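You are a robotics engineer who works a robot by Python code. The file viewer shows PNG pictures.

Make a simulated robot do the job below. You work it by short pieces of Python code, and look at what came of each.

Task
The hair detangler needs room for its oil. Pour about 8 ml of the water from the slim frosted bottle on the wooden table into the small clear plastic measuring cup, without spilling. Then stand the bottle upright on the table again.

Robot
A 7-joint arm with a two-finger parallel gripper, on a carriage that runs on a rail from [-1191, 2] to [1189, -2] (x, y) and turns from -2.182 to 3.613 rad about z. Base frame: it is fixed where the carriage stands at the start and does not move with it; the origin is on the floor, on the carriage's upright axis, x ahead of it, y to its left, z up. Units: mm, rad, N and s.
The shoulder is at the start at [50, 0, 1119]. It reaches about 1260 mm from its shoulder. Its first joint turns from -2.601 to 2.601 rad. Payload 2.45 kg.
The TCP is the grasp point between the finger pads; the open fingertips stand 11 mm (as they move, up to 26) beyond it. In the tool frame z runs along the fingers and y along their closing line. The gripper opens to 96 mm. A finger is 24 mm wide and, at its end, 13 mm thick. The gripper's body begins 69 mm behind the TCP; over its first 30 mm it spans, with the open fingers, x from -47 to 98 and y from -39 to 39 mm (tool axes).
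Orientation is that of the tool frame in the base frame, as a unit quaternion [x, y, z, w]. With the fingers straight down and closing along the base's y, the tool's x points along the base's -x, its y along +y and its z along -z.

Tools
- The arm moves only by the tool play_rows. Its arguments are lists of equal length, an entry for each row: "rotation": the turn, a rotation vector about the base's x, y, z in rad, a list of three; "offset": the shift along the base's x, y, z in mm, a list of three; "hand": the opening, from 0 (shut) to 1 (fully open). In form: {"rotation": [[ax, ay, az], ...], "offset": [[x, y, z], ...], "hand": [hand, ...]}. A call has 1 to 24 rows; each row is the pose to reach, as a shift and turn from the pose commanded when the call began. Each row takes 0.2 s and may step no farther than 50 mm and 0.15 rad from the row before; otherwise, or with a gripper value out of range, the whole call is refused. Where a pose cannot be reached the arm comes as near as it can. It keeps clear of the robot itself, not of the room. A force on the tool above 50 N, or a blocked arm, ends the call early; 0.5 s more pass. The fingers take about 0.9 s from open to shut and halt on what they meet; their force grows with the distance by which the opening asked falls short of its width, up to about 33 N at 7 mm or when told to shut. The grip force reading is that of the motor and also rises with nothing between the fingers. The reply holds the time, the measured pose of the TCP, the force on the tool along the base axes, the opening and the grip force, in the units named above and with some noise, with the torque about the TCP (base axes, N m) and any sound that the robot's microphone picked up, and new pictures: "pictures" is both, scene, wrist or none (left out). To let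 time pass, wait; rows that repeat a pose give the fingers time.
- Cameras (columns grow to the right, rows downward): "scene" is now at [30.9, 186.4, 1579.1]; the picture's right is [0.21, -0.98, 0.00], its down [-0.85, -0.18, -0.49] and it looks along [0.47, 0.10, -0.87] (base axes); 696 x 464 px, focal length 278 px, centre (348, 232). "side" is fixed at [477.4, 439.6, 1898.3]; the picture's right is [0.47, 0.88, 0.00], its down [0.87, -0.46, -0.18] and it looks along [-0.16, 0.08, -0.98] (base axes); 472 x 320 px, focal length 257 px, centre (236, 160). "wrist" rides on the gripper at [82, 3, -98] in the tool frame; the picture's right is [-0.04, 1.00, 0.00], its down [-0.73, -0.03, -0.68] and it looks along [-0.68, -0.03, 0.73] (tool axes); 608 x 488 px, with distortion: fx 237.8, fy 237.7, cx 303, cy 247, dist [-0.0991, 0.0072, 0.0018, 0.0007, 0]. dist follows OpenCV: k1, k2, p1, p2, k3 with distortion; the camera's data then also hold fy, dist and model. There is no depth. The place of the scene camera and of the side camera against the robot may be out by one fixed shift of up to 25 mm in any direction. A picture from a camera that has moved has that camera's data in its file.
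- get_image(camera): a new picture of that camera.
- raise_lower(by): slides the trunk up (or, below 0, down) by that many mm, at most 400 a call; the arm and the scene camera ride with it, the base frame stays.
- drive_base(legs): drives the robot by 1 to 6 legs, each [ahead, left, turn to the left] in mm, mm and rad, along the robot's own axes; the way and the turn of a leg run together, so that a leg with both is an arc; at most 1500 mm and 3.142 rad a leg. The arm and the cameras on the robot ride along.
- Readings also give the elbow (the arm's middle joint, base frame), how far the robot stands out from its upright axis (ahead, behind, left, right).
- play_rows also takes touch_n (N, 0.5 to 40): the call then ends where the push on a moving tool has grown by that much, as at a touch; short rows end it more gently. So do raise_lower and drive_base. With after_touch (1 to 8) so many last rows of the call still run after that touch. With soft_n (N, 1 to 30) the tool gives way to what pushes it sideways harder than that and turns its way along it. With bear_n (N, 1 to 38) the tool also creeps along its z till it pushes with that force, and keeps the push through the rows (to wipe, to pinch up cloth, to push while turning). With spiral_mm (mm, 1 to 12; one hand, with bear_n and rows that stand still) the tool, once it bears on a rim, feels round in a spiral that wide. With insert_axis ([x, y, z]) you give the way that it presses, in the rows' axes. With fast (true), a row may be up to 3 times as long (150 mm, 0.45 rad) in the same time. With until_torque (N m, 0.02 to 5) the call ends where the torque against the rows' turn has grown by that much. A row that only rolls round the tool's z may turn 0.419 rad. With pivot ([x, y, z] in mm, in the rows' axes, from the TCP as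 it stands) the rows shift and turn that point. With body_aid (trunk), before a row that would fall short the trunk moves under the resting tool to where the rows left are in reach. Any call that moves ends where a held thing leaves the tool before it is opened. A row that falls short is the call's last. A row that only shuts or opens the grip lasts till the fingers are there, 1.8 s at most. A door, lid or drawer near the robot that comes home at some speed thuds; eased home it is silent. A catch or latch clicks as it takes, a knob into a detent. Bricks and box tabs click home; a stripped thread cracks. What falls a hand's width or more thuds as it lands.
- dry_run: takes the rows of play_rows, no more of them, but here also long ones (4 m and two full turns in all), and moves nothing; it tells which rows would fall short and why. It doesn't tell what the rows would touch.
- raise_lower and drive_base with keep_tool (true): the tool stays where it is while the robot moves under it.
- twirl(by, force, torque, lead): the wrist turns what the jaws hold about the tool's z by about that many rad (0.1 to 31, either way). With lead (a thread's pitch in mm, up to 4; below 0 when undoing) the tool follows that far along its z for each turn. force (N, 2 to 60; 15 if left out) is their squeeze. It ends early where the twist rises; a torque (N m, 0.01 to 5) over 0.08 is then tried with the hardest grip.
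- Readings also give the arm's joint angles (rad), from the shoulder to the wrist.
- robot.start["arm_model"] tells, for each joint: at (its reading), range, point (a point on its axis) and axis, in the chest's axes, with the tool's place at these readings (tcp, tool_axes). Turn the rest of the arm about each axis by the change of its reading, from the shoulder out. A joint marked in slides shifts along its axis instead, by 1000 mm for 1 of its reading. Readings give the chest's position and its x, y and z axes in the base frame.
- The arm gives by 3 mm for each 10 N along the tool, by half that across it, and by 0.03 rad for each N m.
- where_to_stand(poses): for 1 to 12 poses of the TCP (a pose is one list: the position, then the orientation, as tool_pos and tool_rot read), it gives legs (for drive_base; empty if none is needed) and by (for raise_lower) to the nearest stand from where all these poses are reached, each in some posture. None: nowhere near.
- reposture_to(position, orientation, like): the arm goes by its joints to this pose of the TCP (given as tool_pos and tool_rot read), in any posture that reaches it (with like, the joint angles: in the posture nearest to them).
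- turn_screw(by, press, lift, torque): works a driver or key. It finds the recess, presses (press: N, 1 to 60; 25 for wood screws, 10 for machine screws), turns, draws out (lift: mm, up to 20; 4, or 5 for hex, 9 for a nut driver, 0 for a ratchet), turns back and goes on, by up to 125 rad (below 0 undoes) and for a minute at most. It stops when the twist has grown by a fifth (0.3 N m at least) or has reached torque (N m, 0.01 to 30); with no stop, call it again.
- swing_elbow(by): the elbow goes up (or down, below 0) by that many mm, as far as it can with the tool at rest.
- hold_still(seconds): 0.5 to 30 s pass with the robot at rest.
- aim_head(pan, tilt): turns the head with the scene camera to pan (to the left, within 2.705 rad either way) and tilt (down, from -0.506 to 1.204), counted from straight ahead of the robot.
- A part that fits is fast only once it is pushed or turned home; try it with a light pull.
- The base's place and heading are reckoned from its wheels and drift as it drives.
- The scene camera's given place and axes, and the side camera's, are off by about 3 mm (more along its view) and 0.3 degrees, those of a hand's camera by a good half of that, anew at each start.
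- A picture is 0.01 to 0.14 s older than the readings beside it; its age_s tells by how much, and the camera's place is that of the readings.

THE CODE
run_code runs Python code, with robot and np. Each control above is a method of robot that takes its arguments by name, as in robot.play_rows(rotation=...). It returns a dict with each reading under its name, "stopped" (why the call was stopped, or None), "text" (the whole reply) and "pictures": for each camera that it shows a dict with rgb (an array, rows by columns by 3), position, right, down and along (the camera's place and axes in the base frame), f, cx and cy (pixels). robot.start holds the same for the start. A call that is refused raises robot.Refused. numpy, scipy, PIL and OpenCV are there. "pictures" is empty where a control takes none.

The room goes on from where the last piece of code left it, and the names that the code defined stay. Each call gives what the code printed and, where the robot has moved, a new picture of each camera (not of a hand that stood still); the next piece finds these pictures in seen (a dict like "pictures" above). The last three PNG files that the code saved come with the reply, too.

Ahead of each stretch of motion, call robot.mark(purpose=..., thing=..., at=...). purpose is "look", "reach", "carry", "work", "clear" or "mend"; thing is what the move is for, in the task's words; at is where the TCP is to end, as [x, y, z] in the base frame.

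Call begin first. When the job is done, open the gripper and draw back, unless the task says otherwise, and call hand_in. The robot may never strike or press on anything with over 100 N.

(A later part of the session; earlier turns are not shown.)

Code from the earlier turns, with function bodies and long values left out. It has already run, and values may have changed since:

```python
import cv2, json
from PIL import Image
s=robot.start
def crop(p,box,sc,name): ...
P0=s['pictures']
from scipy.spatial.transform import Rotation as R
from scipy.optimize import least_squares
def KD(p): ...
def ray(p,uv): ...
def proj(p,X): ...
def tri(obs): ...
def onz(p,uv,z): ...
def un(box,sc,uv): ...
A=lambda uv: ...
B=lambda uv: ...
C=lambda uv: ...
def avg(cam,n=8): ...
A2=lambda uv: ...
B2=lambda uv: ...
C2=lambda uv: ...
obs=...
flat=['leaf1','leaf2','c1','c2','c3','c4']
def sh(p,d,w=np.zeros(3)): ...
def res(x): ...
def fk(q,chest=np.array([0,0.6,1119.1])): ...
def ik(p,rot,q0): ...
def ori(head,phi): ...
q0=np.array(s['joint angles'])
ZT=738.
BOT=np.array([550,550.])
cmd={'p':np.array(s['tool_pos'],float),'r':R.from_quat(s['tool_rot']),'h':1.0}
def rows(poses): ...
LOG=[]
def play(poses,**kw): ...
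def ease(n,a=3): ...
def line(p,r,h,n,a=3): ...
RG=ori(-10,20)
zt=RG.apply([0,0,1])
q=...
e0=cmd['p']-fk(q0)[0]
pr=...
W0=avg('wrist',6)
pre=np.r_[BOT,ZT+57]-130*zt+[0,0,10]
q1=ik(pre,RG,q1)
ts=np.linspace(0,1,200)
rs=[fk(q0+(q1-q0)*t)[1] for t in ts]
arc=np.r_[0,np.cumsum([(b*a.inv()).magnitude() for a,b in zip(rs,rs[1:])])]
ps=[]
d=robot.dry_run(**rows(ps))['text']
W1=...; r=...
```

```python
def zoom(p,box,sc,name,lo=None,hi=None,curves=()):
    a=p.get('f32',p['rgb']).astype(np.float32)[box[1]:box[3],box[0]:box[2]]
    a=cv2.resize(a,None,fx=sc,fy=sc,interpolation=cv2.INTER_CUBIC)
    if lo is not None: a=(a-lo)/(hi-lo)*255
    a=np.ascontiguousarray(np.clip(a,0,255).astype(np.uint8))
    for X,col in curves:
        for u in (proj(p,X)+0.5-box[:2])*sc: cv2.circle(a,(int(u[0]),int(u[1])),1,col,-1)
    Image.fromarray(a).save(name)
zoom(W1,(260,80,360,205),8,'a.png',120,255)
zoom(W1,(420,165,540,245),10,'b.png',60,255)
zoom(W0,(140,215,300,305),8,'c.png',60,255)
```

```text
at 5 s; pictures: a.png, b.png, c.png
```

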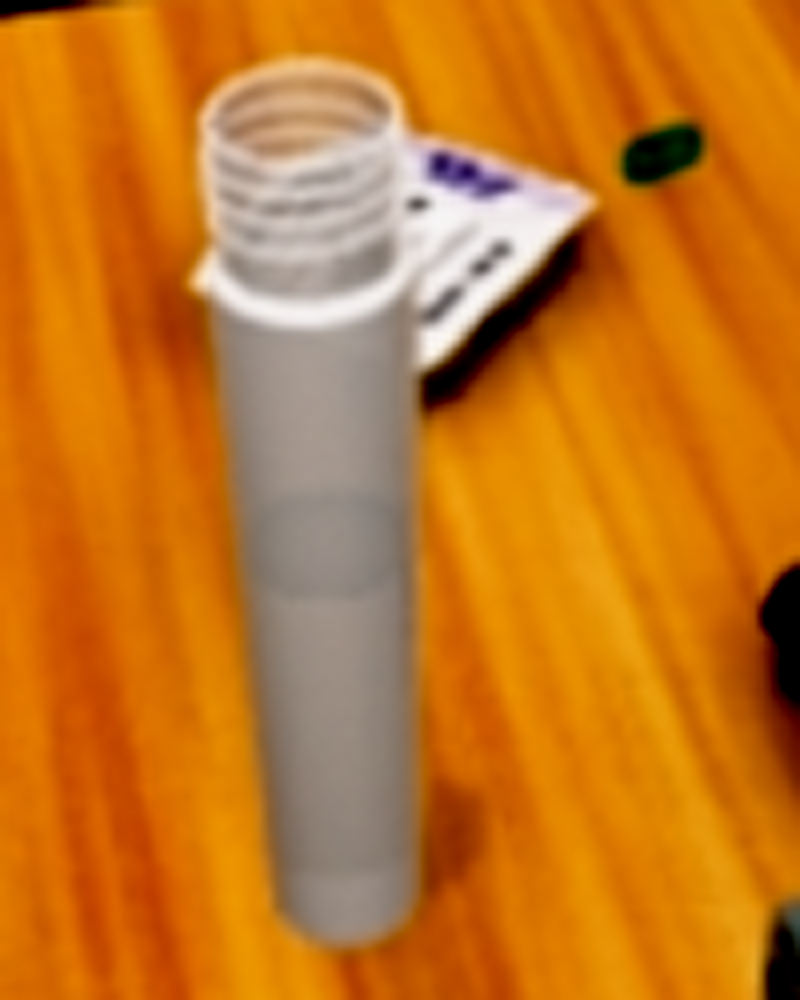

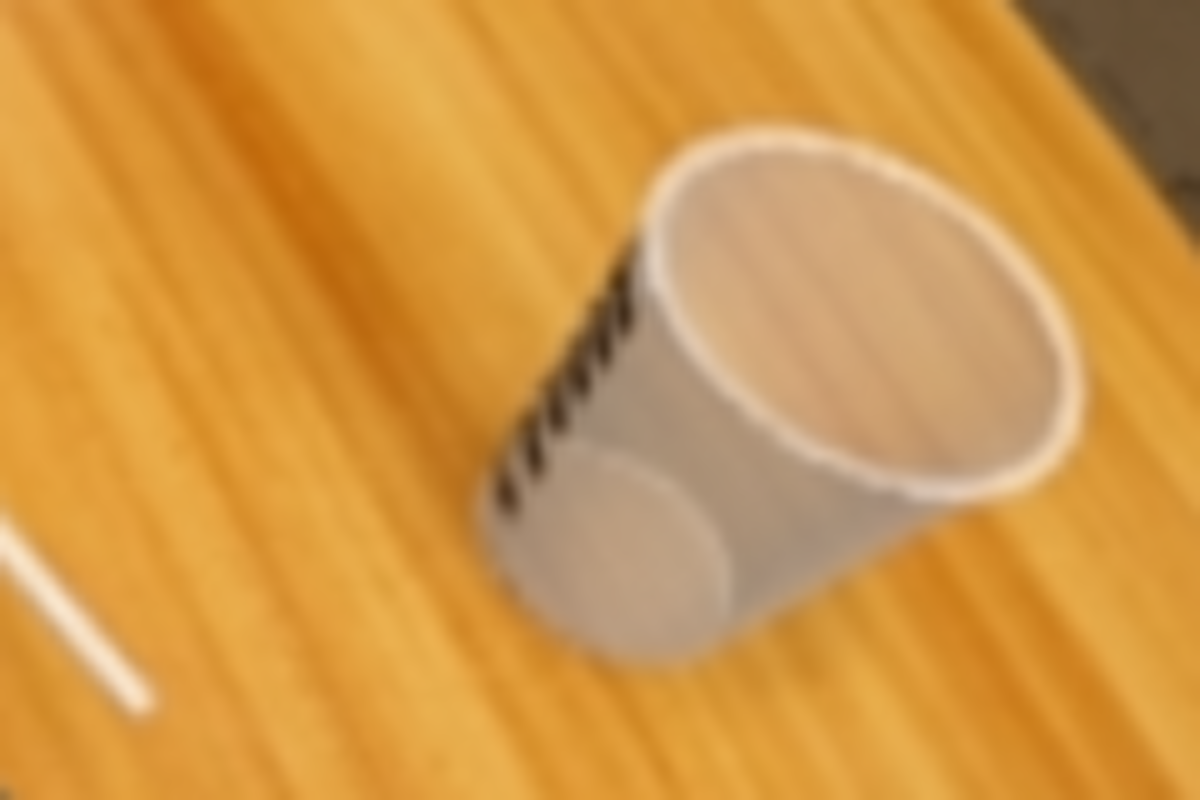

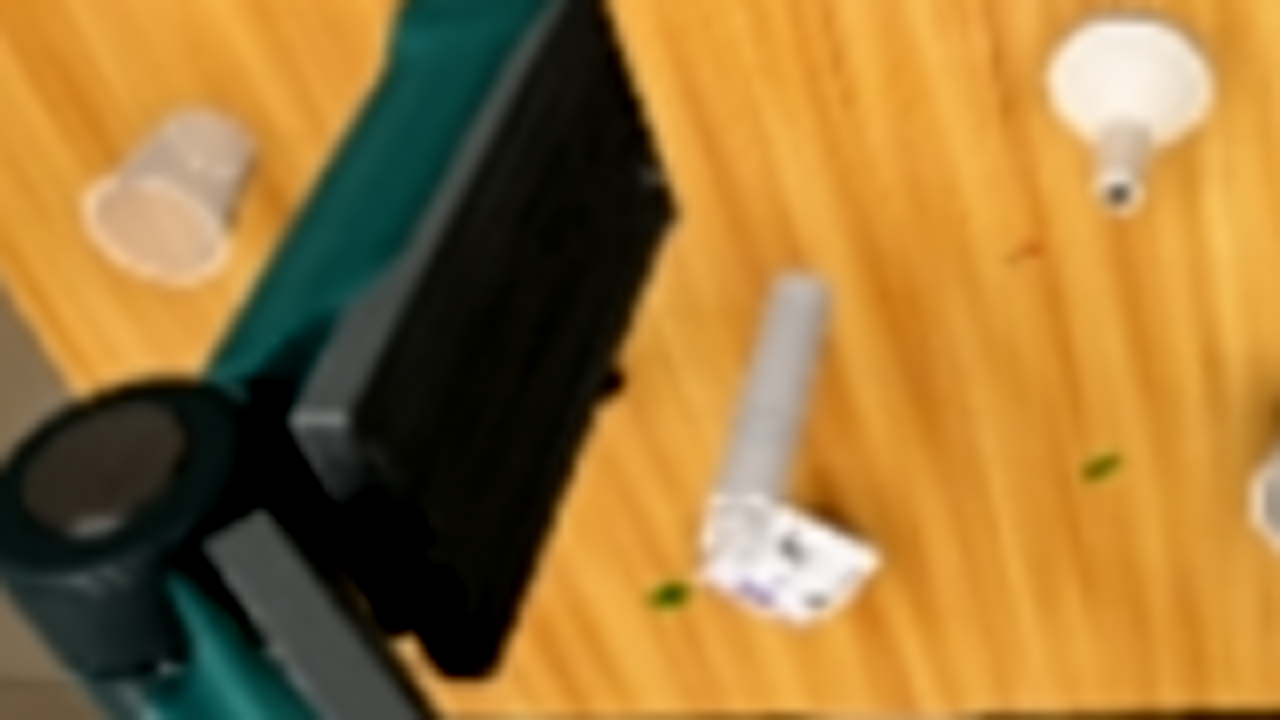

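```python
U=lambda b,sc,uv:np.array(un(b,sc,uv))
obs['funneltip']['wrist']=U((140,215),8,(1118,193)); obs['leaf1']['wrist']=U((140,215),8,(1101,466)); obs['leaf2']['wrist']=U((140,215),8,(669,595)); obs['cuptop']['wrist']=U((140,215),8,(157,228))
obs['btop'].pop('wrist',None)
obs['funneltip']['w1']=U((0,0),2,(329,523)); obs['leaf1']['w1']=U((0,0),2,(444.5,300)); obs['leaf2']['w1']=U((260,80),8,(662,153)); obs['btop']['w1']=U((260,80),8,(304,116))
obs['cuptop']['w1']=U((420,165),10,(860,312)); obs['c4']['w1']=U((0,0),2,(863,130))
obs['tube']=dict(scene=A((731,617))[1],side=B((265,338))[1],w1=U((420,165),10,(148,708)))
names=list(obs)
def wc(p,e):
    M=np.array([p['right'],p['down'],p['along']]).T
    return sh(p,M@e[:3],M@e[3:])
def res(x):
    cams={'scene':sh(P0['scene'],x[0:3],x[3:6]),'side':sh(P0['side'],x[6:9],x[9:12]),'wrist':wc(W0,x[12:18]),'w1':wc(W1,x[12:18])}
    r=list(x[0:3]/12)+list(x[3:6]/0.004)+list(x[6:9]/12)+list(x[9:12]/0.004)+list(x[12:15]/1.5)+list(x[15:18]/0.003)
    for i,n in enumerate(names):
        X=x[19+3*i:22+3*i]
        for c,uv in obs[n].items(): r+=list((proj(cams[c],X)[0]-uv)/0.4)
        if n in flat: r.append((X[2]-x[18])/0.5)
    return np.array(r)
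CM=dict(P0);CM['w1']=W1
x0=np.r_[np.zeros(18),750,np.concatenate([tri([(CM[c],uv) for c,uv in obs[n].items()])[0] for n in names])]
so=least_squares(res,x0,x_scale='jac'); x=so.x
print(x[:18].reshape(6,3),x[18],so.cost, np.sqrt(np.diag(np.linalg.inv(so.jac.T@so.jac)))[18:22])
for i,n in enumerate(names): print(n,x[19+3*i:22+3*i], tri([(W0,obs[n]['wrist']),(W1,obs[n]['w1'])]) if 'w1' in obs[n] and 'wrist' in obs[n] else '')
ZT=x[18]
def circ(c,r,n=120,axis=None):
    a=np.linspace(0,2*np.pi,n,endpoint=False); X=np.c_[r*np.cos(a),r*np.sin(a),0*a]
    if axis is not None: X=axis.apply(X)
    return X+c
def fitc(p,uvs,z):
    X=np.array([onz(p,u,z)[:2] for u in uvs]); so=least_squares(lambda c:np.linalg.norm(X-c[:2],axis=1)-c[2],np.r_[X.mean(0),10]); return so.x,np.abs(so.fun).max()
W1c=wc(W1,x[12:18])
rim=[U((420,165),10,u) for u in [(652,235),(690,163),(775,137),(880,163),(980,228),(1050,310),(1075,385),(1040,462),(955,492),(850,470),(750,410),(680,325)]]
base=[U((420,165),10,u) for u in [(478,515),(500,575),(560,636),(650,668),(715,645),(737,590),(700,505),(640,458),(575,442)]]
print('cup base',fitc(W1c,base,ZT))
for h in (38,40,42,44,46): print(h,fitc(W1c,rim,ZT+h))
bb=[U((260,80),8,u) for u in [(274,895),(295,932),(345,949),(395,935),(421,890)]]
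print('bottle base',fitc(W1c,bb,ZT))
bt=[U((260,80),8,u) for u in [(203,125),(235,78),(305,58),(375,76),(403,115)]]
for h in (108,110,112,114,116): print(h,fitc(W1c,bt,ZT+h))
wl=[U((260,80),8,u) for u in [(250,550),(275,508),(325,494),(380,507),(402,545),(380,582),(325,596),(275,586)]]
for h in (58,60,62,64,66): print(h,fitc(W1c,wl,ZT+h))
```

```text
[[  1.943   6.628 -15.733]
 [ -0.001   0.001  -0.002]
 [  1.295  10.643 -22.769]
 [ -0.002   0.      0.001]
 [  0.928   1.864  -0.235]
 [ -0.005  -0.      0.   ]] 754.9844275938939 15.423814469684045 [1.819 1.308 1.417 1.711]
cuptop [465.551 375.291 794.416] (array([473.064, 363.804, 783.255]), [2.7, 2.7])
funneltip [453.766 674.894 807.906] (array([454.61 , 675.175, 805.386]), [3.4, 3.4])
leaf1 [632.571 645.626 754.919] (array([626.111, 645.061, 758.424]), [4.4, 4.4])
leaf2 [704.106 464.089 755.35 ] (array([644.45 , 487.314, 794.914]), [1.6, 1.6])
c1 [301.797 269.147 754.704] 
c2 [ 299.021 1192.785  754.911] 
c3 [ 793.462 1193.709  754.992] 
c4 [792.913 268.939 755.03 ] 
btop [540.912 555.118 863.142] 
tube [453.374 442.594 763.263] 
cup base (array([464.806, 377.172,  14.326]), np.float64(0.2348473382777918))
38 (array([466.685, 372.974,  20.986]), np.float64(0.2885363246770005))
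40 (array([465.492, 375.45 ,  20.735]), np.float64(0.28509190552425423))
42 (array([464.298, 377.925,  20.485]), np.float64(0.28164748642744186))
44 (array([463.104, 380.401,  20.234]), np.float64(0.2782030672563103))
46 (array([461.911, 382.876,  19.984]), np.float64(0.2747586480432247))
bottle base (array([539.536, 555.362,  10.202]), np.float64(0.09664604839195334))
108 (array([542.119, 555.191,   9.245]), np.float64(0.33927510822605456))
110 (array([538.522, 555.706,   9.056]), np.float64(0.3323183617867187))
112 (array([534.925, 556.222,   8.866]), np.float64(0.32536161526977914))
114 (array([531.328, 556.738,   8.677]), np.float64(0.31840486882463637))
116 (array([527.731, 557.253,   8.487]), np.float64(0.311448122312866))
58 (array([541.513, 555.352,   8.715]), np.float64(0.2120471868134235))
60 (array([539.144, 555.691,   8.597]), np.float64(0.2091727200801472))
62 (array([536.774, 556.029,   8.479]), np.float64(0.20629825332195395))
64 (array([534.404, 556.368,   8.361]), np.float64(0.20342378659882954))
66 (array([532.034, 556.707,   8.243]), np.float64(0.20054931984647162))
at 5 s; pictures: none, as the robot has not moved
```

```python
S1=avg('scene',6); D1=avg('side',6); T1=(np.array(r['tool_pos']),R.from_quat(r['tool_rot']))
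zoom(S1,(205,185,285,245),12,'a.png')
zoom(D1,(230,140,290,200),14,'b.png')
zoom(W1,(175,180,435,300),5,'c.png')
```

```text
at 5 s; pictures: a.png, b.png, c.png
```

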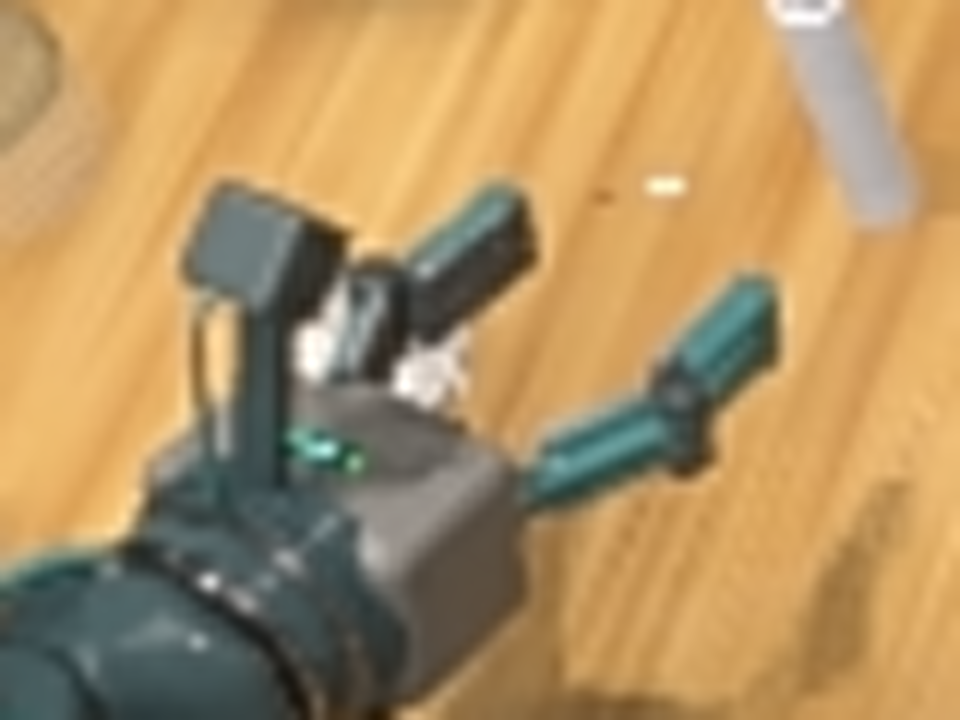

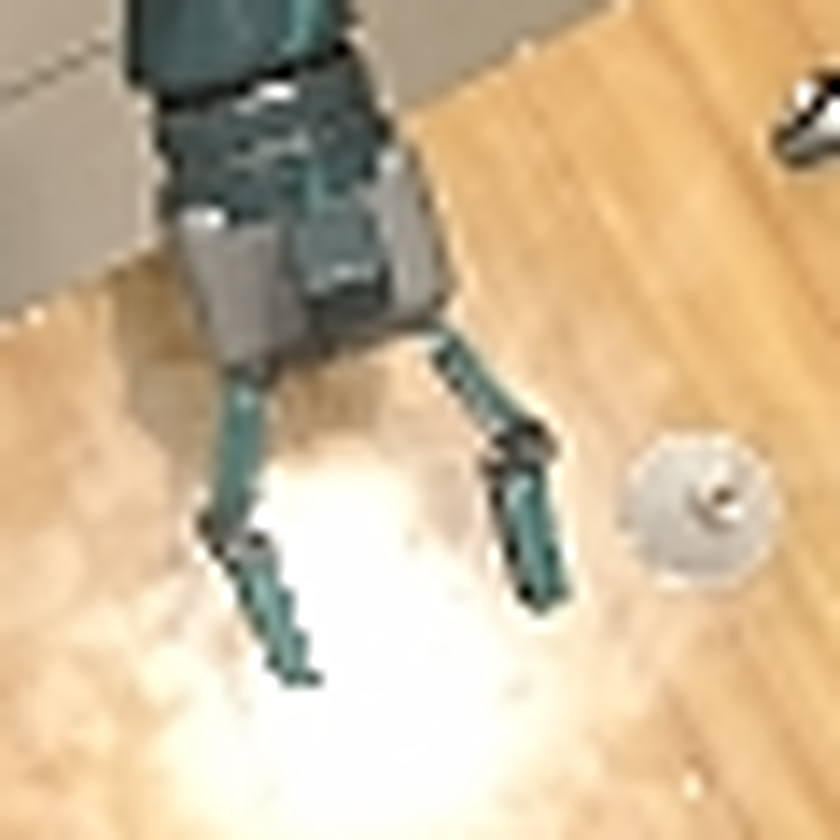

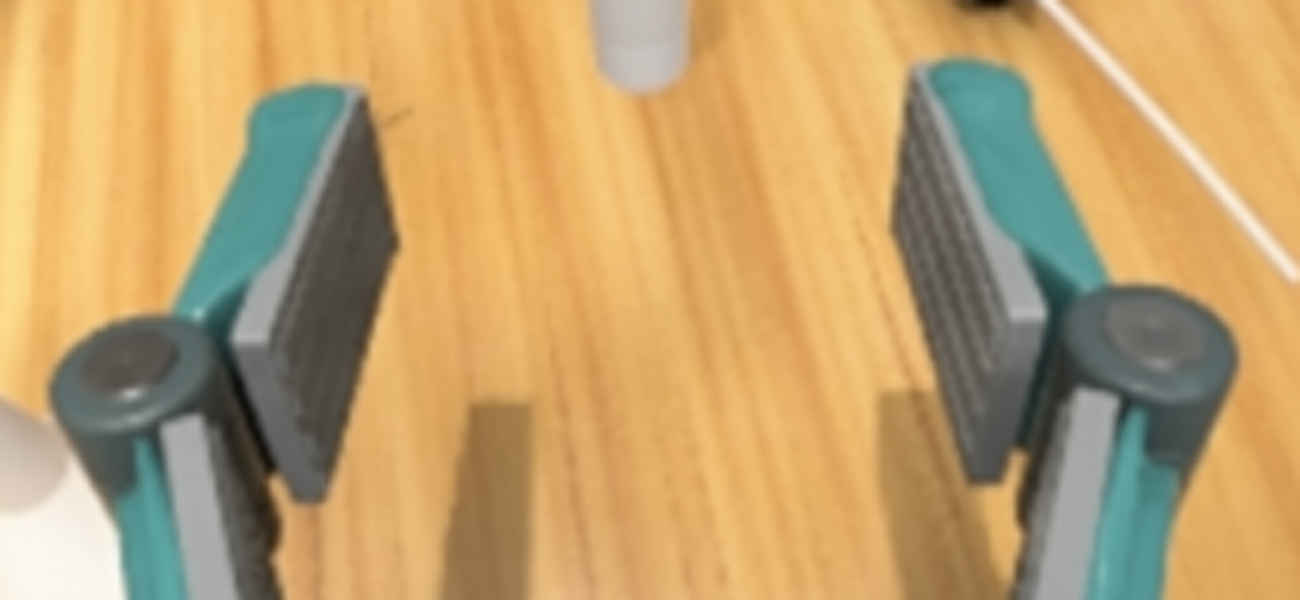

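```python
obs['kL']=dict(scene=U((205,185),12,(378,275)),side=U((230,140),14,(528,448)),w1=U((175,180),5,(128,360)))
obs['kR']=dict(scene=U((205,185),12,(678,392)),side=U((230,140),14,(226,532)),w1=U((175,180),5,(1155,330)))
obs['tL']=dict(scene=U((205,185),12,(522,192)),side=U((230,140),14,(535,610)),w1=U((175,180),5,(362,88)))
obs['tR']=dict(scene=U((205,185),12,(742,272)),side=U((230,140),14,(322,680)),w1=U((175,180),5,(914,66)))
for n,uv,yy in [('Ltt',(362,88),-31.05),('Ltb',(401,243),-31.05),('Lrt',(267,343),-31.05),('Lrb',(324,502),-31.05),('Rtt',(914,66),31.05),('Rtb',(891,224),31.05),('Rrt',(1012,320),31.05),('Rrb',(971,484),31.05)]:
    o,d=ray(W1c,U((175,180),5,uv)); o=T1[1].inv().apply(o-T1[0]); d=T1[1].inv().apply(d); print(n,o+d*(yy-o[1])/d[1])
names=list(obs)
def res(x):
    cams={'scene':sh(P0['scene'],x[0:3],x[3:6]),'side':sh(P0['side'],x[6:9],x[9:12]),'wrist':wc(W0,x[12:18]),'w1':wc(W1,x[12:18])}
    r=list((x[0:3]+x[6:9])/2/14)+list(x[3:6]/0.004)+list((x[6:9]-x[0:3])/5)+list(x[9:12]/0.004)+list(x[12:15]/1.7)+list(x[15:18]/0.003)
    for i,n in enumerate(names):
        X=x[19+3*i:22+3*i]
        for c,uv in obs[n].items(): r+=list((proj(cams[c],X)[0]-uv)/0.4)
        if n in flat: r.append((X[2]-x[18])/0.5)
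    return np.array(r)
x0=np.r_[np.zeros(18),750,np.concatenate([tri([(CM[c],uv) for c,uv in obs[n].items()])[0] for n in names])]
so=least_squares(res,x0,x_scale='jac'); x=so.x
print(x[:18].reshape(6,3),x[18],so.cost, np.sqrt(np.diag(np.linalg.inv(so.jac.T@so.jac)))[18:22])
for i,n in enumerate(names): print(n,x[19+3*i:22+3*i],T1[1].inv().apply(x[19+3*i:22+3*i]-T1[0]))
```

```text
Ltt [ 15.713 -31.05   11.962]
Ltb [ -7.273 -31.05   13.757]
Lrt [ 17.198 -31.05  -30.134]
Lrb [ -3.486 -31.05  -29.896]
Rtt [ 9.911 31.05  22.453]
Rtb [-14.975  31.05   24.457]
Rrt [ 13.014  31.05  -25.359]
Rrb [ -9.588  31.05  -24.567]
[[  1.597   7.739 -19.028]
 [ -0.001  -0.     -0.002]
 [  3.327   9.511 -24.625]
 [ -0.001   0.002   0.001]
 [  1.245   2.148   0.044]
 [ -0.004  -0.001   0.001]] 754.9332696078532 20.879883215238927 [1.91  1.369 1.401 1.806]
cuptop [465.35  375.428 794.266] [-29.201 186.658  81.894]
funneltip [453.911 674.868 807.326] [ -38.088 -106.19    17.655]
leaf1 [632.464 645.417 754.83 ] [ -25.231 -108.385  205.629]
leaf2 [703.796 464.023 755.294] [  9.827  57.826 301.219]
c1 [301.765 269.508 754.69 ] [-115.649  319.344  -38.384]
c2 [ 299.413 1192.67   754.853] [-169.563 -589.315 -192.219]
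c3 [ 793.579 1192.386  754.929] [  -2.145 -675.046  264.751]
c4 [792.321 269.2   755.003] [ 50.77  234.266 415.171]
btop [540.975 554.864 862.756] [50.375 -3.048 98.83 ]
tube [453.249 442.592 763.102] [-66.442 122.555  70.378]
kL [418.995 619.141 870.548] [ 12.679 -45.095 -27.196]
kR [403.067 532.955 872.133] [ 13.748  42.551 -28.314]
tL [458.194 599.502 854.56 ] [ 12.071 -32.614  17.768]
tR [447.742 537.463 854.477] [12.034 30.297 18.32 ]
at 5 s; pictures: none, as the robot has not moved
```

```python
ZT=754.5; CAL=x[:18].copy()
G=np.array([540.0,554.0,ZT+52])
robot.mark(purpose='reach',thing='slim frosted bottle',at=G.tolist())
r=play(line(G,RG,0.48,10))
W2=avg('wrist',8); T2=(np.array(r['tool_pos']),R.from_quat(r['tool_rot']))
zoom(W2,(200,100,400,360),4,'a.png')
zoom(W2,(0,0,608,488),2,'b.png')
```

```text
time_s: 8.2
tool_pos: [541.9, 555.2, 805.0]
tool_rot: [0.816, -0.072, 0.571, 0.05]
wrist_force: [0.5, 0.6, -0.4]
ft_torque: [0.01, 0.01, -0.01]
grip_width: 44.8
grasp_force: 0.1
joint angles: [-1.112, 1.222, 0.08, 0.159, -1.319, -1.199, -1.319]
elbow: [299.1, 505.2, 913.3]
joints allow a turn about the tool's z of: [4.189, -1.571]
trunk travel left (down, up): [-624.0, 86.0]
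robot x, y, heading: [-0.9, 1.0, -0.001]
stands out: [1399.0, 1401.0, 638.0, 219.0]
chest position: [-0.0, 0.6, 1119.1]
chest axes: [[1.0, 0.0, 0.0], [0.0, 1.0, 0.0], [0.0, 0.0, 1.0]]
head pan, tilt: [0.213, 1.065]
err [ 1.9  1.2 -1.5] [ 0.001  0.001 -0.001]
at 8 s; pictures: scene, wrist, side, a.png, b.png
```

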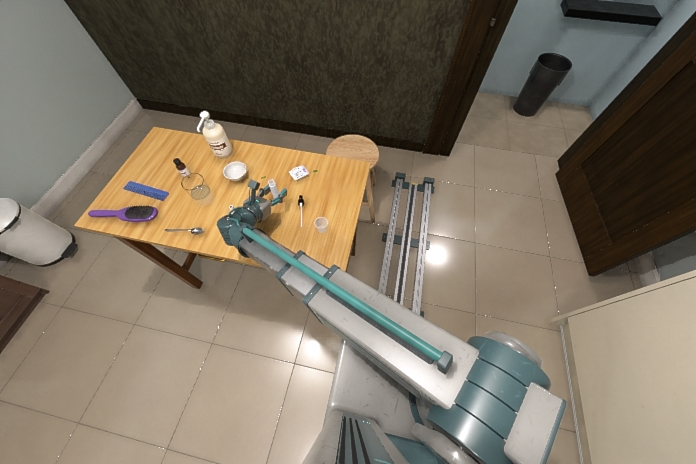

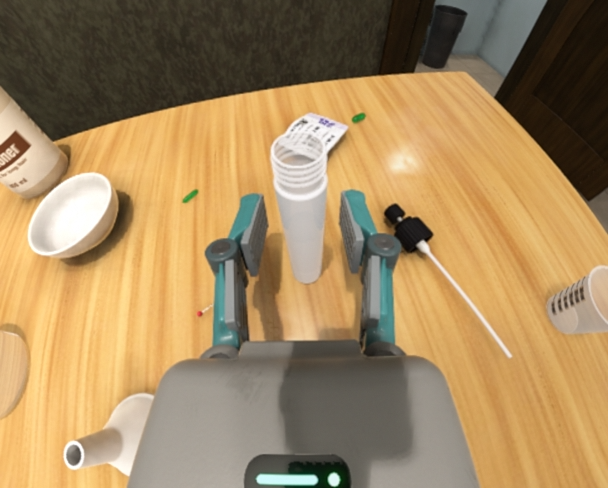

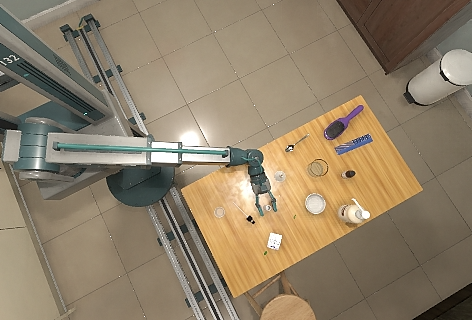

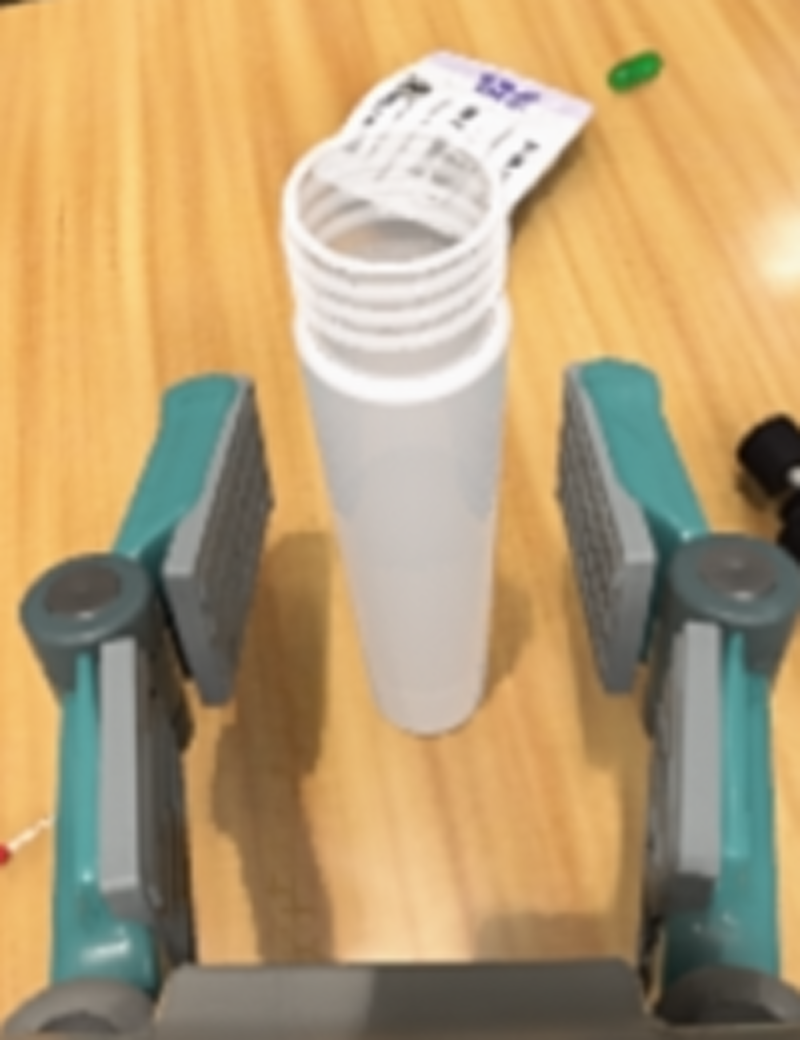

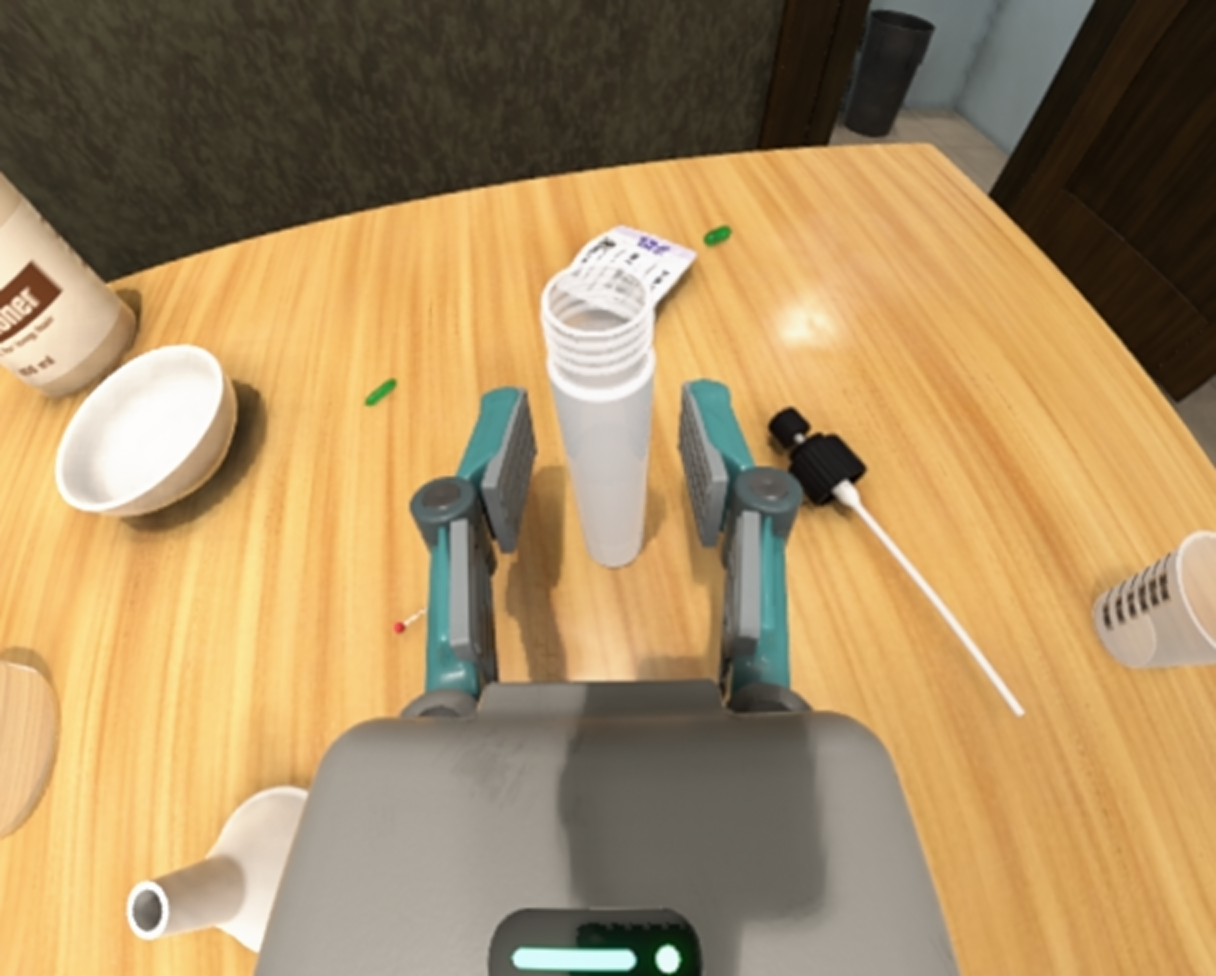

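```python
obs['funneltip']['w2']=U((0,0),2,(147,909)); obs['leaf1']['w2']=U((0,0),2,(381,392)); obs['leaf2']['w2']=U((200,100),4,(635,71)); obs['c4']['w2']=U((0,0),2,(933,143)); obs['tube']['w2']=U((0,0),2,(1021,713))
obs['btop']['w2']=U((200,100),4,(393,202))
CM['w2']=W2
def res(x):
    cams={'scene':sh(P0['scene'],x[0:3],x[3:6]),'side':sh(P0['side'],x[6:9],x[9:12]),'wrist':wc(W0,x[12:18]),'w1':wc(W1,x[12:18]),'w2':wc(W2,x[12:18])}
    r=list((x[0:3]+x[6:9])/2/14)+list(x[3:6]/0.004)+list((x[6:9]-x[0:3])/5)+list(x[9:12]/0.004)+list(x[12:15]/1.7)+list(x[15:18]/0.003)
    for i,n in enumerate(names):
        X=x[19+3*i:22+3*i]
        for c,uv in obs[n].items(): r+=list((proj(cams[c],X)[0]-uv)/0.4)
        if n in flat: r.append((X[2]-x[18]-(2 if 'leaf' in n else 0))/(2 if 'leaf' in n else 0.5))
    return np.array(r)
so=least_squares(res,x,x_scale='jac'); x=so.x
print(x[:18].reshape(6,3),x[18],so.cost, np.sqrt(np.diag(np.linalg.inv(so.jac.T@so.jac)))[18:22])
for i,n in enumerate(names): print(n,x[19+3*i:22+3*i])
CAL=x[:18].copy()
W1c=wc(W1,CAL[12:]);W2c=wc(W2,CAL[12:])
bb2=[U((200,100),4,u) for u in [(374,700),(395,727),(428,736),(463,724),(484,690)]]
for z in (748,750,752,754,756): print(z,fitc(W1c,bb,z),fitc(W2c,bb2,z))
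zoom(W2,(255,125,345,295),6,'a.png',150,255)
zoom(W2,(538,260,608,345),12,'b.png',40,255)
```

```text
[[  6.697  14.16  -17.61 ]
 [  0.002   0.008  -0.012]
 [  6.761   9.578 -26.618]
 [  0.001   0.005  -0.01 ]
 [ -3.718  -2.36   -0.696]
 [ -0.017   0.009   0.013]] 751.8390148554819 134.67348139784784 [1.743 1.261 1.134 1.716]
cuptop [464.28  378.338 795.956]
funneltip [456.946 676.471 808.231]
leaf1 [634.715 644.811 753.221]
leaf2 [700.685 464.032 755.384]
c1 [300.885 274.923 751.678]
c2 [ 306.417 1202.956  751.837]
c3 [ 801.962 1193.123  751.86 ]
c4 [787.964 267.929 751.924]
btop [538.278 556.191 865.635]
tube [452.762 445.628 765.906]
kL [421.529 621.425 875.038]
kR [405.823 536.263 874.165]
tL [460.065 601.87  857.97 ]
tR [449.78  540.5   856.809]
748 (array([546.992, 555.664,  10.568]), np.float64(0.08162571368680638)) (array([542.831, 554.995,  10.761]), np.float64(0.06436917721201674))
750 (array([545.356, 555.929,  10.47 ]), np.float64(0.0808665189991995)) (array([542.082, 555.108,  10.634]), np.float64(0.06360847447483664))
752 (array([543.719, 556.194,  10.372]), np.float64(0.08010732431033674)) (array([541.332, 555.221,  10.507]), np.float64(0.06284777174608891))
754 (array([542.082, 556.459,  10.273]), np.float64(0.07934812962940008)) (array([540.583, 555.334,  10.38 ]), np.float64(0.06208706901050398))
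756 (array([540.446, 556.724,  10.175]), np.float64(0.07858893494361752)) (array([539.834, 555.447,  10.252]), np.float64(0.061326366282592915))
at 8 s; pictures: a.png, b.png
```

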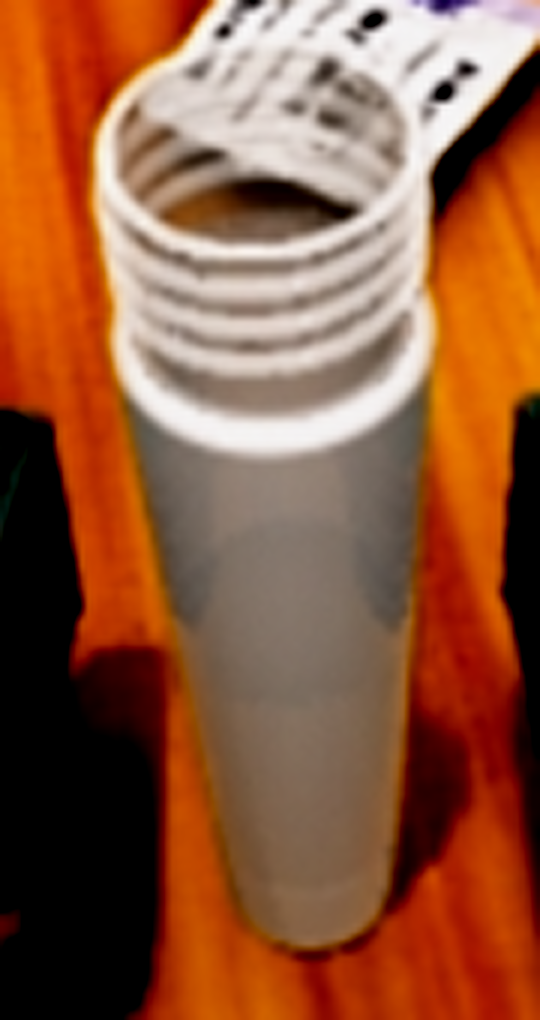

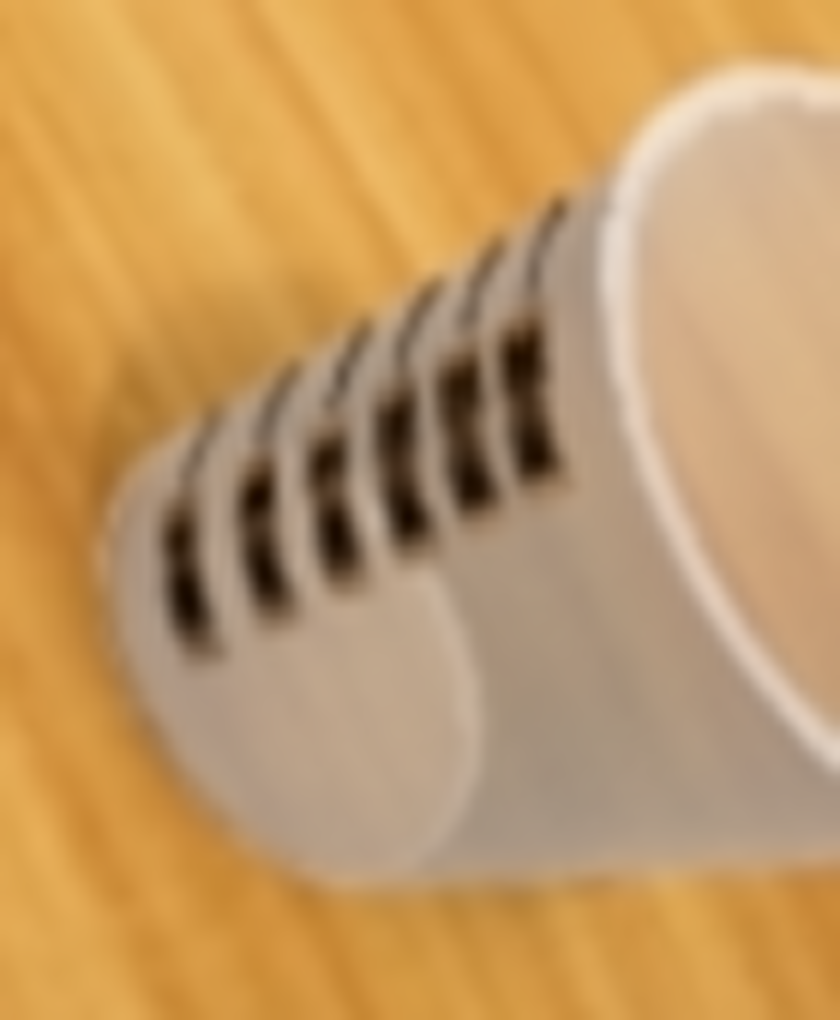

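```python
NP=len(names)
def camsof(x):
    e=x[19+3*NP:]
    c={'scene':sh(P0['scene'],x[0:3],x[3:6]),'side':sh(P0['side'],x[6:9],x[9:12])}
    for j,(n,W) in enumerate((('wrist',W0),('w1',W1),('w2',W2))):
        q=wc(W,x[12:18]+e[6*j:6*j+6]); q['f']=W['f']*(1+e[18]); q['fy']=W['fy']*(1+e[18]); c[n]=q
    return c
def res(x):
    cams=camsof(x); e=x[19+3*NP:]
    r=list((x[0:3]+x[6:9])/2/14)+list(x[3:6]/0.004)+list((x[6:9]-x[0:3])/5)+list(x[9:12]/0.004)+list(x[12:15]/1.7)+list(x[15:18]/0.003)+list(e[:18]/np.tile([1,1,1,.005,.005,.005],3))+[e[18]/0.005]
    for i,n in enumerate(names):
        X=x[19+3*i:22+3*i]
        for c,uv in obs[n].items(): r+=list((proj(cams[c],X)[0]-uv)/0.4)
        if n in flat: r.append((X[2]-x[18]-(2 if 'leaf' in n else 0))/(2 if 'leaf' in n else 0.5))
    return np.array(r)
so=least_squares(res,np.r_[x[:19+3*NP],np.zeros(19)],x_scale='jac'); x=so.x
np.set_printoptions(precision=4)
print(x[:18].reshape(6,3),x[18],so.cost, np.sqrt(np.diag(np.linalg.inv(so.jac.T@so.jac)))[18:22]); print(x[19+3*NP:-1].reshape(3,6),x[-1])
np.set_printoptions(precision=3)
for i,n in enumerate(names): print(n,x[19+3*i:22+3*i])
cs=camsof(x); W1c=cs['w1'];W2c=cs['w2']; CAL=x[:18].copy()
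for z in (750,752,754,756): print(z,fitc(W1c,bb,z),fitc(W2c,bb2,z))
base2=[U((538,260),12,u) for u in [(100,545),(125,660),(200,790),(320,880),(410,870),(480,770),(472,660),(435,575)]]
for z in (750,752,754,756): print(z,fitc(W1c,base,z),fitc(W2c,base2,z))
```

```text
[[  2.0212   6.7004 -18.6759]
 [ -0.0006   0.001   -0.0026]
 [  3.1566   8.0413 -24.5098]
 [ -0.0006   0.0013   0.0002]
 [  0.3437   0.8291  -0.1562]
 [ -0.0028  -0.0006   0.001 ]] 751.1636699494493 22.607872522410254 [2.2571 1.7059 1.9192 2.0251]
[[ 0.0395  0.2119 -0.2974 -0.0023  0.001   0.0007]
 [ 1.5339  1.0098  0.8393 -0.0042 -0.0008 -0.0001]
 [-1.4545 -0.9348 -0.596  -0.0015 -0.0018  0.0022]] 0.002333844045439481
cuptop [465.745 374.727 792.618]
funneltip [454.326 674.542 806.024]
leaf1 [634.168 645.206 752.217]
leaf2 [703.732 463.86  754.046]
c1 [302.288 268.296 751.055]
c2 [ 300.659 1195.466  751.129]
c3 [ 796.075 1194.778  751.171]
c4 [793.988 267.797 751.303]
btop [540.549 554.307 861.703]
tube [453.742 441.671 761.414]
kL [419.512 618.673 869.464]
kR [403.451 532.277 871.205]
tL [458.666 598.944 853.446]
tR [448.154 536.826 853.381]
750 (array([542.458, 554.312,  10.364]), np.float64(0.09942689548964445)) (array([541.917, 554.322,  10.582]), np.float64(0.05620752353078018))
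752 (array([540.784, 554.55 ,  10.265]), np.float64(0.09847854733880901)) (array([541.135, 554.419,  10.454]), np.float64(0.05553096894227316))
754 (array([539.11 , 554.789,  10.166]), np.float64(0.09753019919720352)) (array([540.353, 554.516,  10.327]), np.float64(0.05485441434710303))
756 (array([537.436, 555.028,  10.067]), np.float64(0.09658185104751205)) (array([539.571, 554.614,  10.199]), np.float64(0.05417785975582312))
750 (array([466.447, 373.504,  14.51 ]), np.float64(0.2351069377025805)) (array([466.229, 373.441,  14.169]), np.float64(0.536465274170002))
752 (array([465.498, 375.468,  14.371]), np.float64(0.23286445382002086)) (array([466.358, 375.715,  13.998]), np.float64(0.5300079879501283))
754 (array([464.549, 377.431,  14.233]), np.float64(0.23062196992226802)) (array([466.487, 377.99 ,  13.828]), np.float64(0.5235507018603496))
756 (array([463.6  , 379.395,  14.094]), np.float64(0.22837948605578084)) (array([466.616, 380.265,  13.657]), np.float64(0.5170934156605647))
at 8 s; pictures: none, as the robot has not moved
```

```python
ZT=751.5; CUP=np.array([465.8,375.0]); BOT=np.array([541.2,554.4])
def fitz(p,uvs,c,z0):
    def f(v): return np.array([np.linalg.norm(onz(p,u,v[0])[:2]-c)-v[1] for u in uvs])
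    so=least_squares(f,[z0,10]); return so.x-[ZT,0],np.abs(so.fun).max()
print('rim',fitz(W1c,rim,CUP,792))
print('water1',fitz(W1c,wl,BOT,812),'top1',fitz(W1c,bt,BOT,860))
Z2=lambda l:[U((255,125),6,u) for u in l]
print('water2',fitz(W2c,Z2([(290,518),(235,537),(205,572),(350,530),(385,560),(300,706),(240,695),(355,690)]),BOT,812))
print('top2 outer',fitz(W2c,Z2([(97,160),(115,95),(165,57),(125,222),(185,255),(255,265),(330,252),(390,212),(420,140)]),BOT,860))
print('top2 inner',fitz(W2c,Z2([(117,155),(135,100),(175,68),(140,205),(190,233),(255,243),(325,230),(380,195),(403,140),(375,78)]),BOT,860))
print('shoulder',fitz(W2c,Z2([(111,340),(140,405),(200,445),(270,457),(350,438),(410,385),(436,320)]),BOT,845))
print('neck',fitz(W2c,Z2([(135,345),(160,385),(210,413),(270,421),(335,407),(390,365),(413,315)]),BOT,845))
def oncone(p,uv,c,far=False):
    o,d=ray(p,uv); t=np.linspace(20,400,38001); X=o+t[:,None]*d
    f=np.linalg.norm(X[:,:2]-c,axis=1)-(14.3+(X[:,2]-ZT)*(20.6-14.3)/41.5)
    i=np.where((f<0)&(X[:,2]<ZT+60))[0]; X=X[i[-1] if far else i[0]]; return round(X[2]-ZT,2),round(np.degrees(np.arctan2(X[1]-c[1],X[0]-c[0])),1)
for u in [(188,470),(266,425),(338,385),(405,345),(470,305),(535,270)]: print(oncone(W2c,U((538,260),12,u),CUP+[.4,0]))
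print([oncone(W2c,U((538,260),12,u),CUP+[.4,0]) for u in [(617,270),(640,420),(720,610)]])
```

```text
rim (array([41.769, 20.671]), np.float64(0.42715432095778283))
water1 (array([60.274,  8.676]), np.float64(0.3542259963417518)) top1 (array([110.562,   9.172]), np.float64(0.4295227846154628))
water2 (array([61.208,  9.289]), np.float64(0.7682742473863442))
top2 outer (array([110.316,   9.259]), np.float64(0.4243878808113557))
top2 inner (array([110.557,   8.032]), np.float64(0.3468563302346608))
shoulder (array([95.577, 10.361]), np.float64(0.32240514917585905))
neck (array([97.069,  8.928]), np.float64(0.21914728253548432))
(np.float64(6.83), np.float64(36.6))
(np.float64(13.81), np.float64(36.5))
(np.float64(20.03), np.float64(37.1))
(np.float64(25.51), np.float64(36.9))
(np.float64(30.63), np.float64(36.7))
(np.float64(35.7), np.float64(37.8))
[(np.float64(42.16), np.float64(47.6)), (np.float64(42.25), np.float64(70.6)), (np.float64(41.94), np.float64(97.5))]
at 8 s; pictures: none, as the robot has not moved
```

```python
robot.mark(purpose='reach',thing='slim frosted bottle',at=G.tolist())
r=play([(G,RG,h) for h in (0.36,0.27,0.16,0.16)])
W3=avg('wrist',10); T3=(np.array(r['tool_pos']),R.from_quat(r['tool_rot']))
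zoom(W3,(255,125,345,295),6,'a.png',120,255)
```

```text
time_s: 10.1
tool_pos: [541.8, 555.2, 805.1]
tool_rot: [0.816, -0.072, 0.571, 0.05]
wrist_force: [-0.5, 0.3, 0.7]
mean force: [0.02, -0.13, -0.2]
ft_torque: [0.0, -0.01, -0.03]
grip_width: 19.7
grasp_force: 16.3
joint angles: [-1.112, 1.222, 0.08, 0.159, -1.319, -1.199, -1.319]
elbow: [299.1, 505.2, 913.3]
joints allow a turn about the tool's z of: [4.189, -1.571]
trunk travel left (down, up): [-624.0, 86.0]
robot x, y, heading: [-0.9, 1.0, -0.001]
stands out: [1399.0, 1401.0, 638.0, 219.0]
chest position: [-0.0, 0.6, 1119.1]
chest axes: [[1.0, 0.0, 0.0], [0.0, 1.0, 0.0], [0.0, 0.0, 1.0]]
head pan, tilt: [0.213, 1.065]
err [ 1.8  1.2 -1.4] [ 0.001  0.001 -0.001]
at 10 s; pictures: scene, wrist, side, a.png
```

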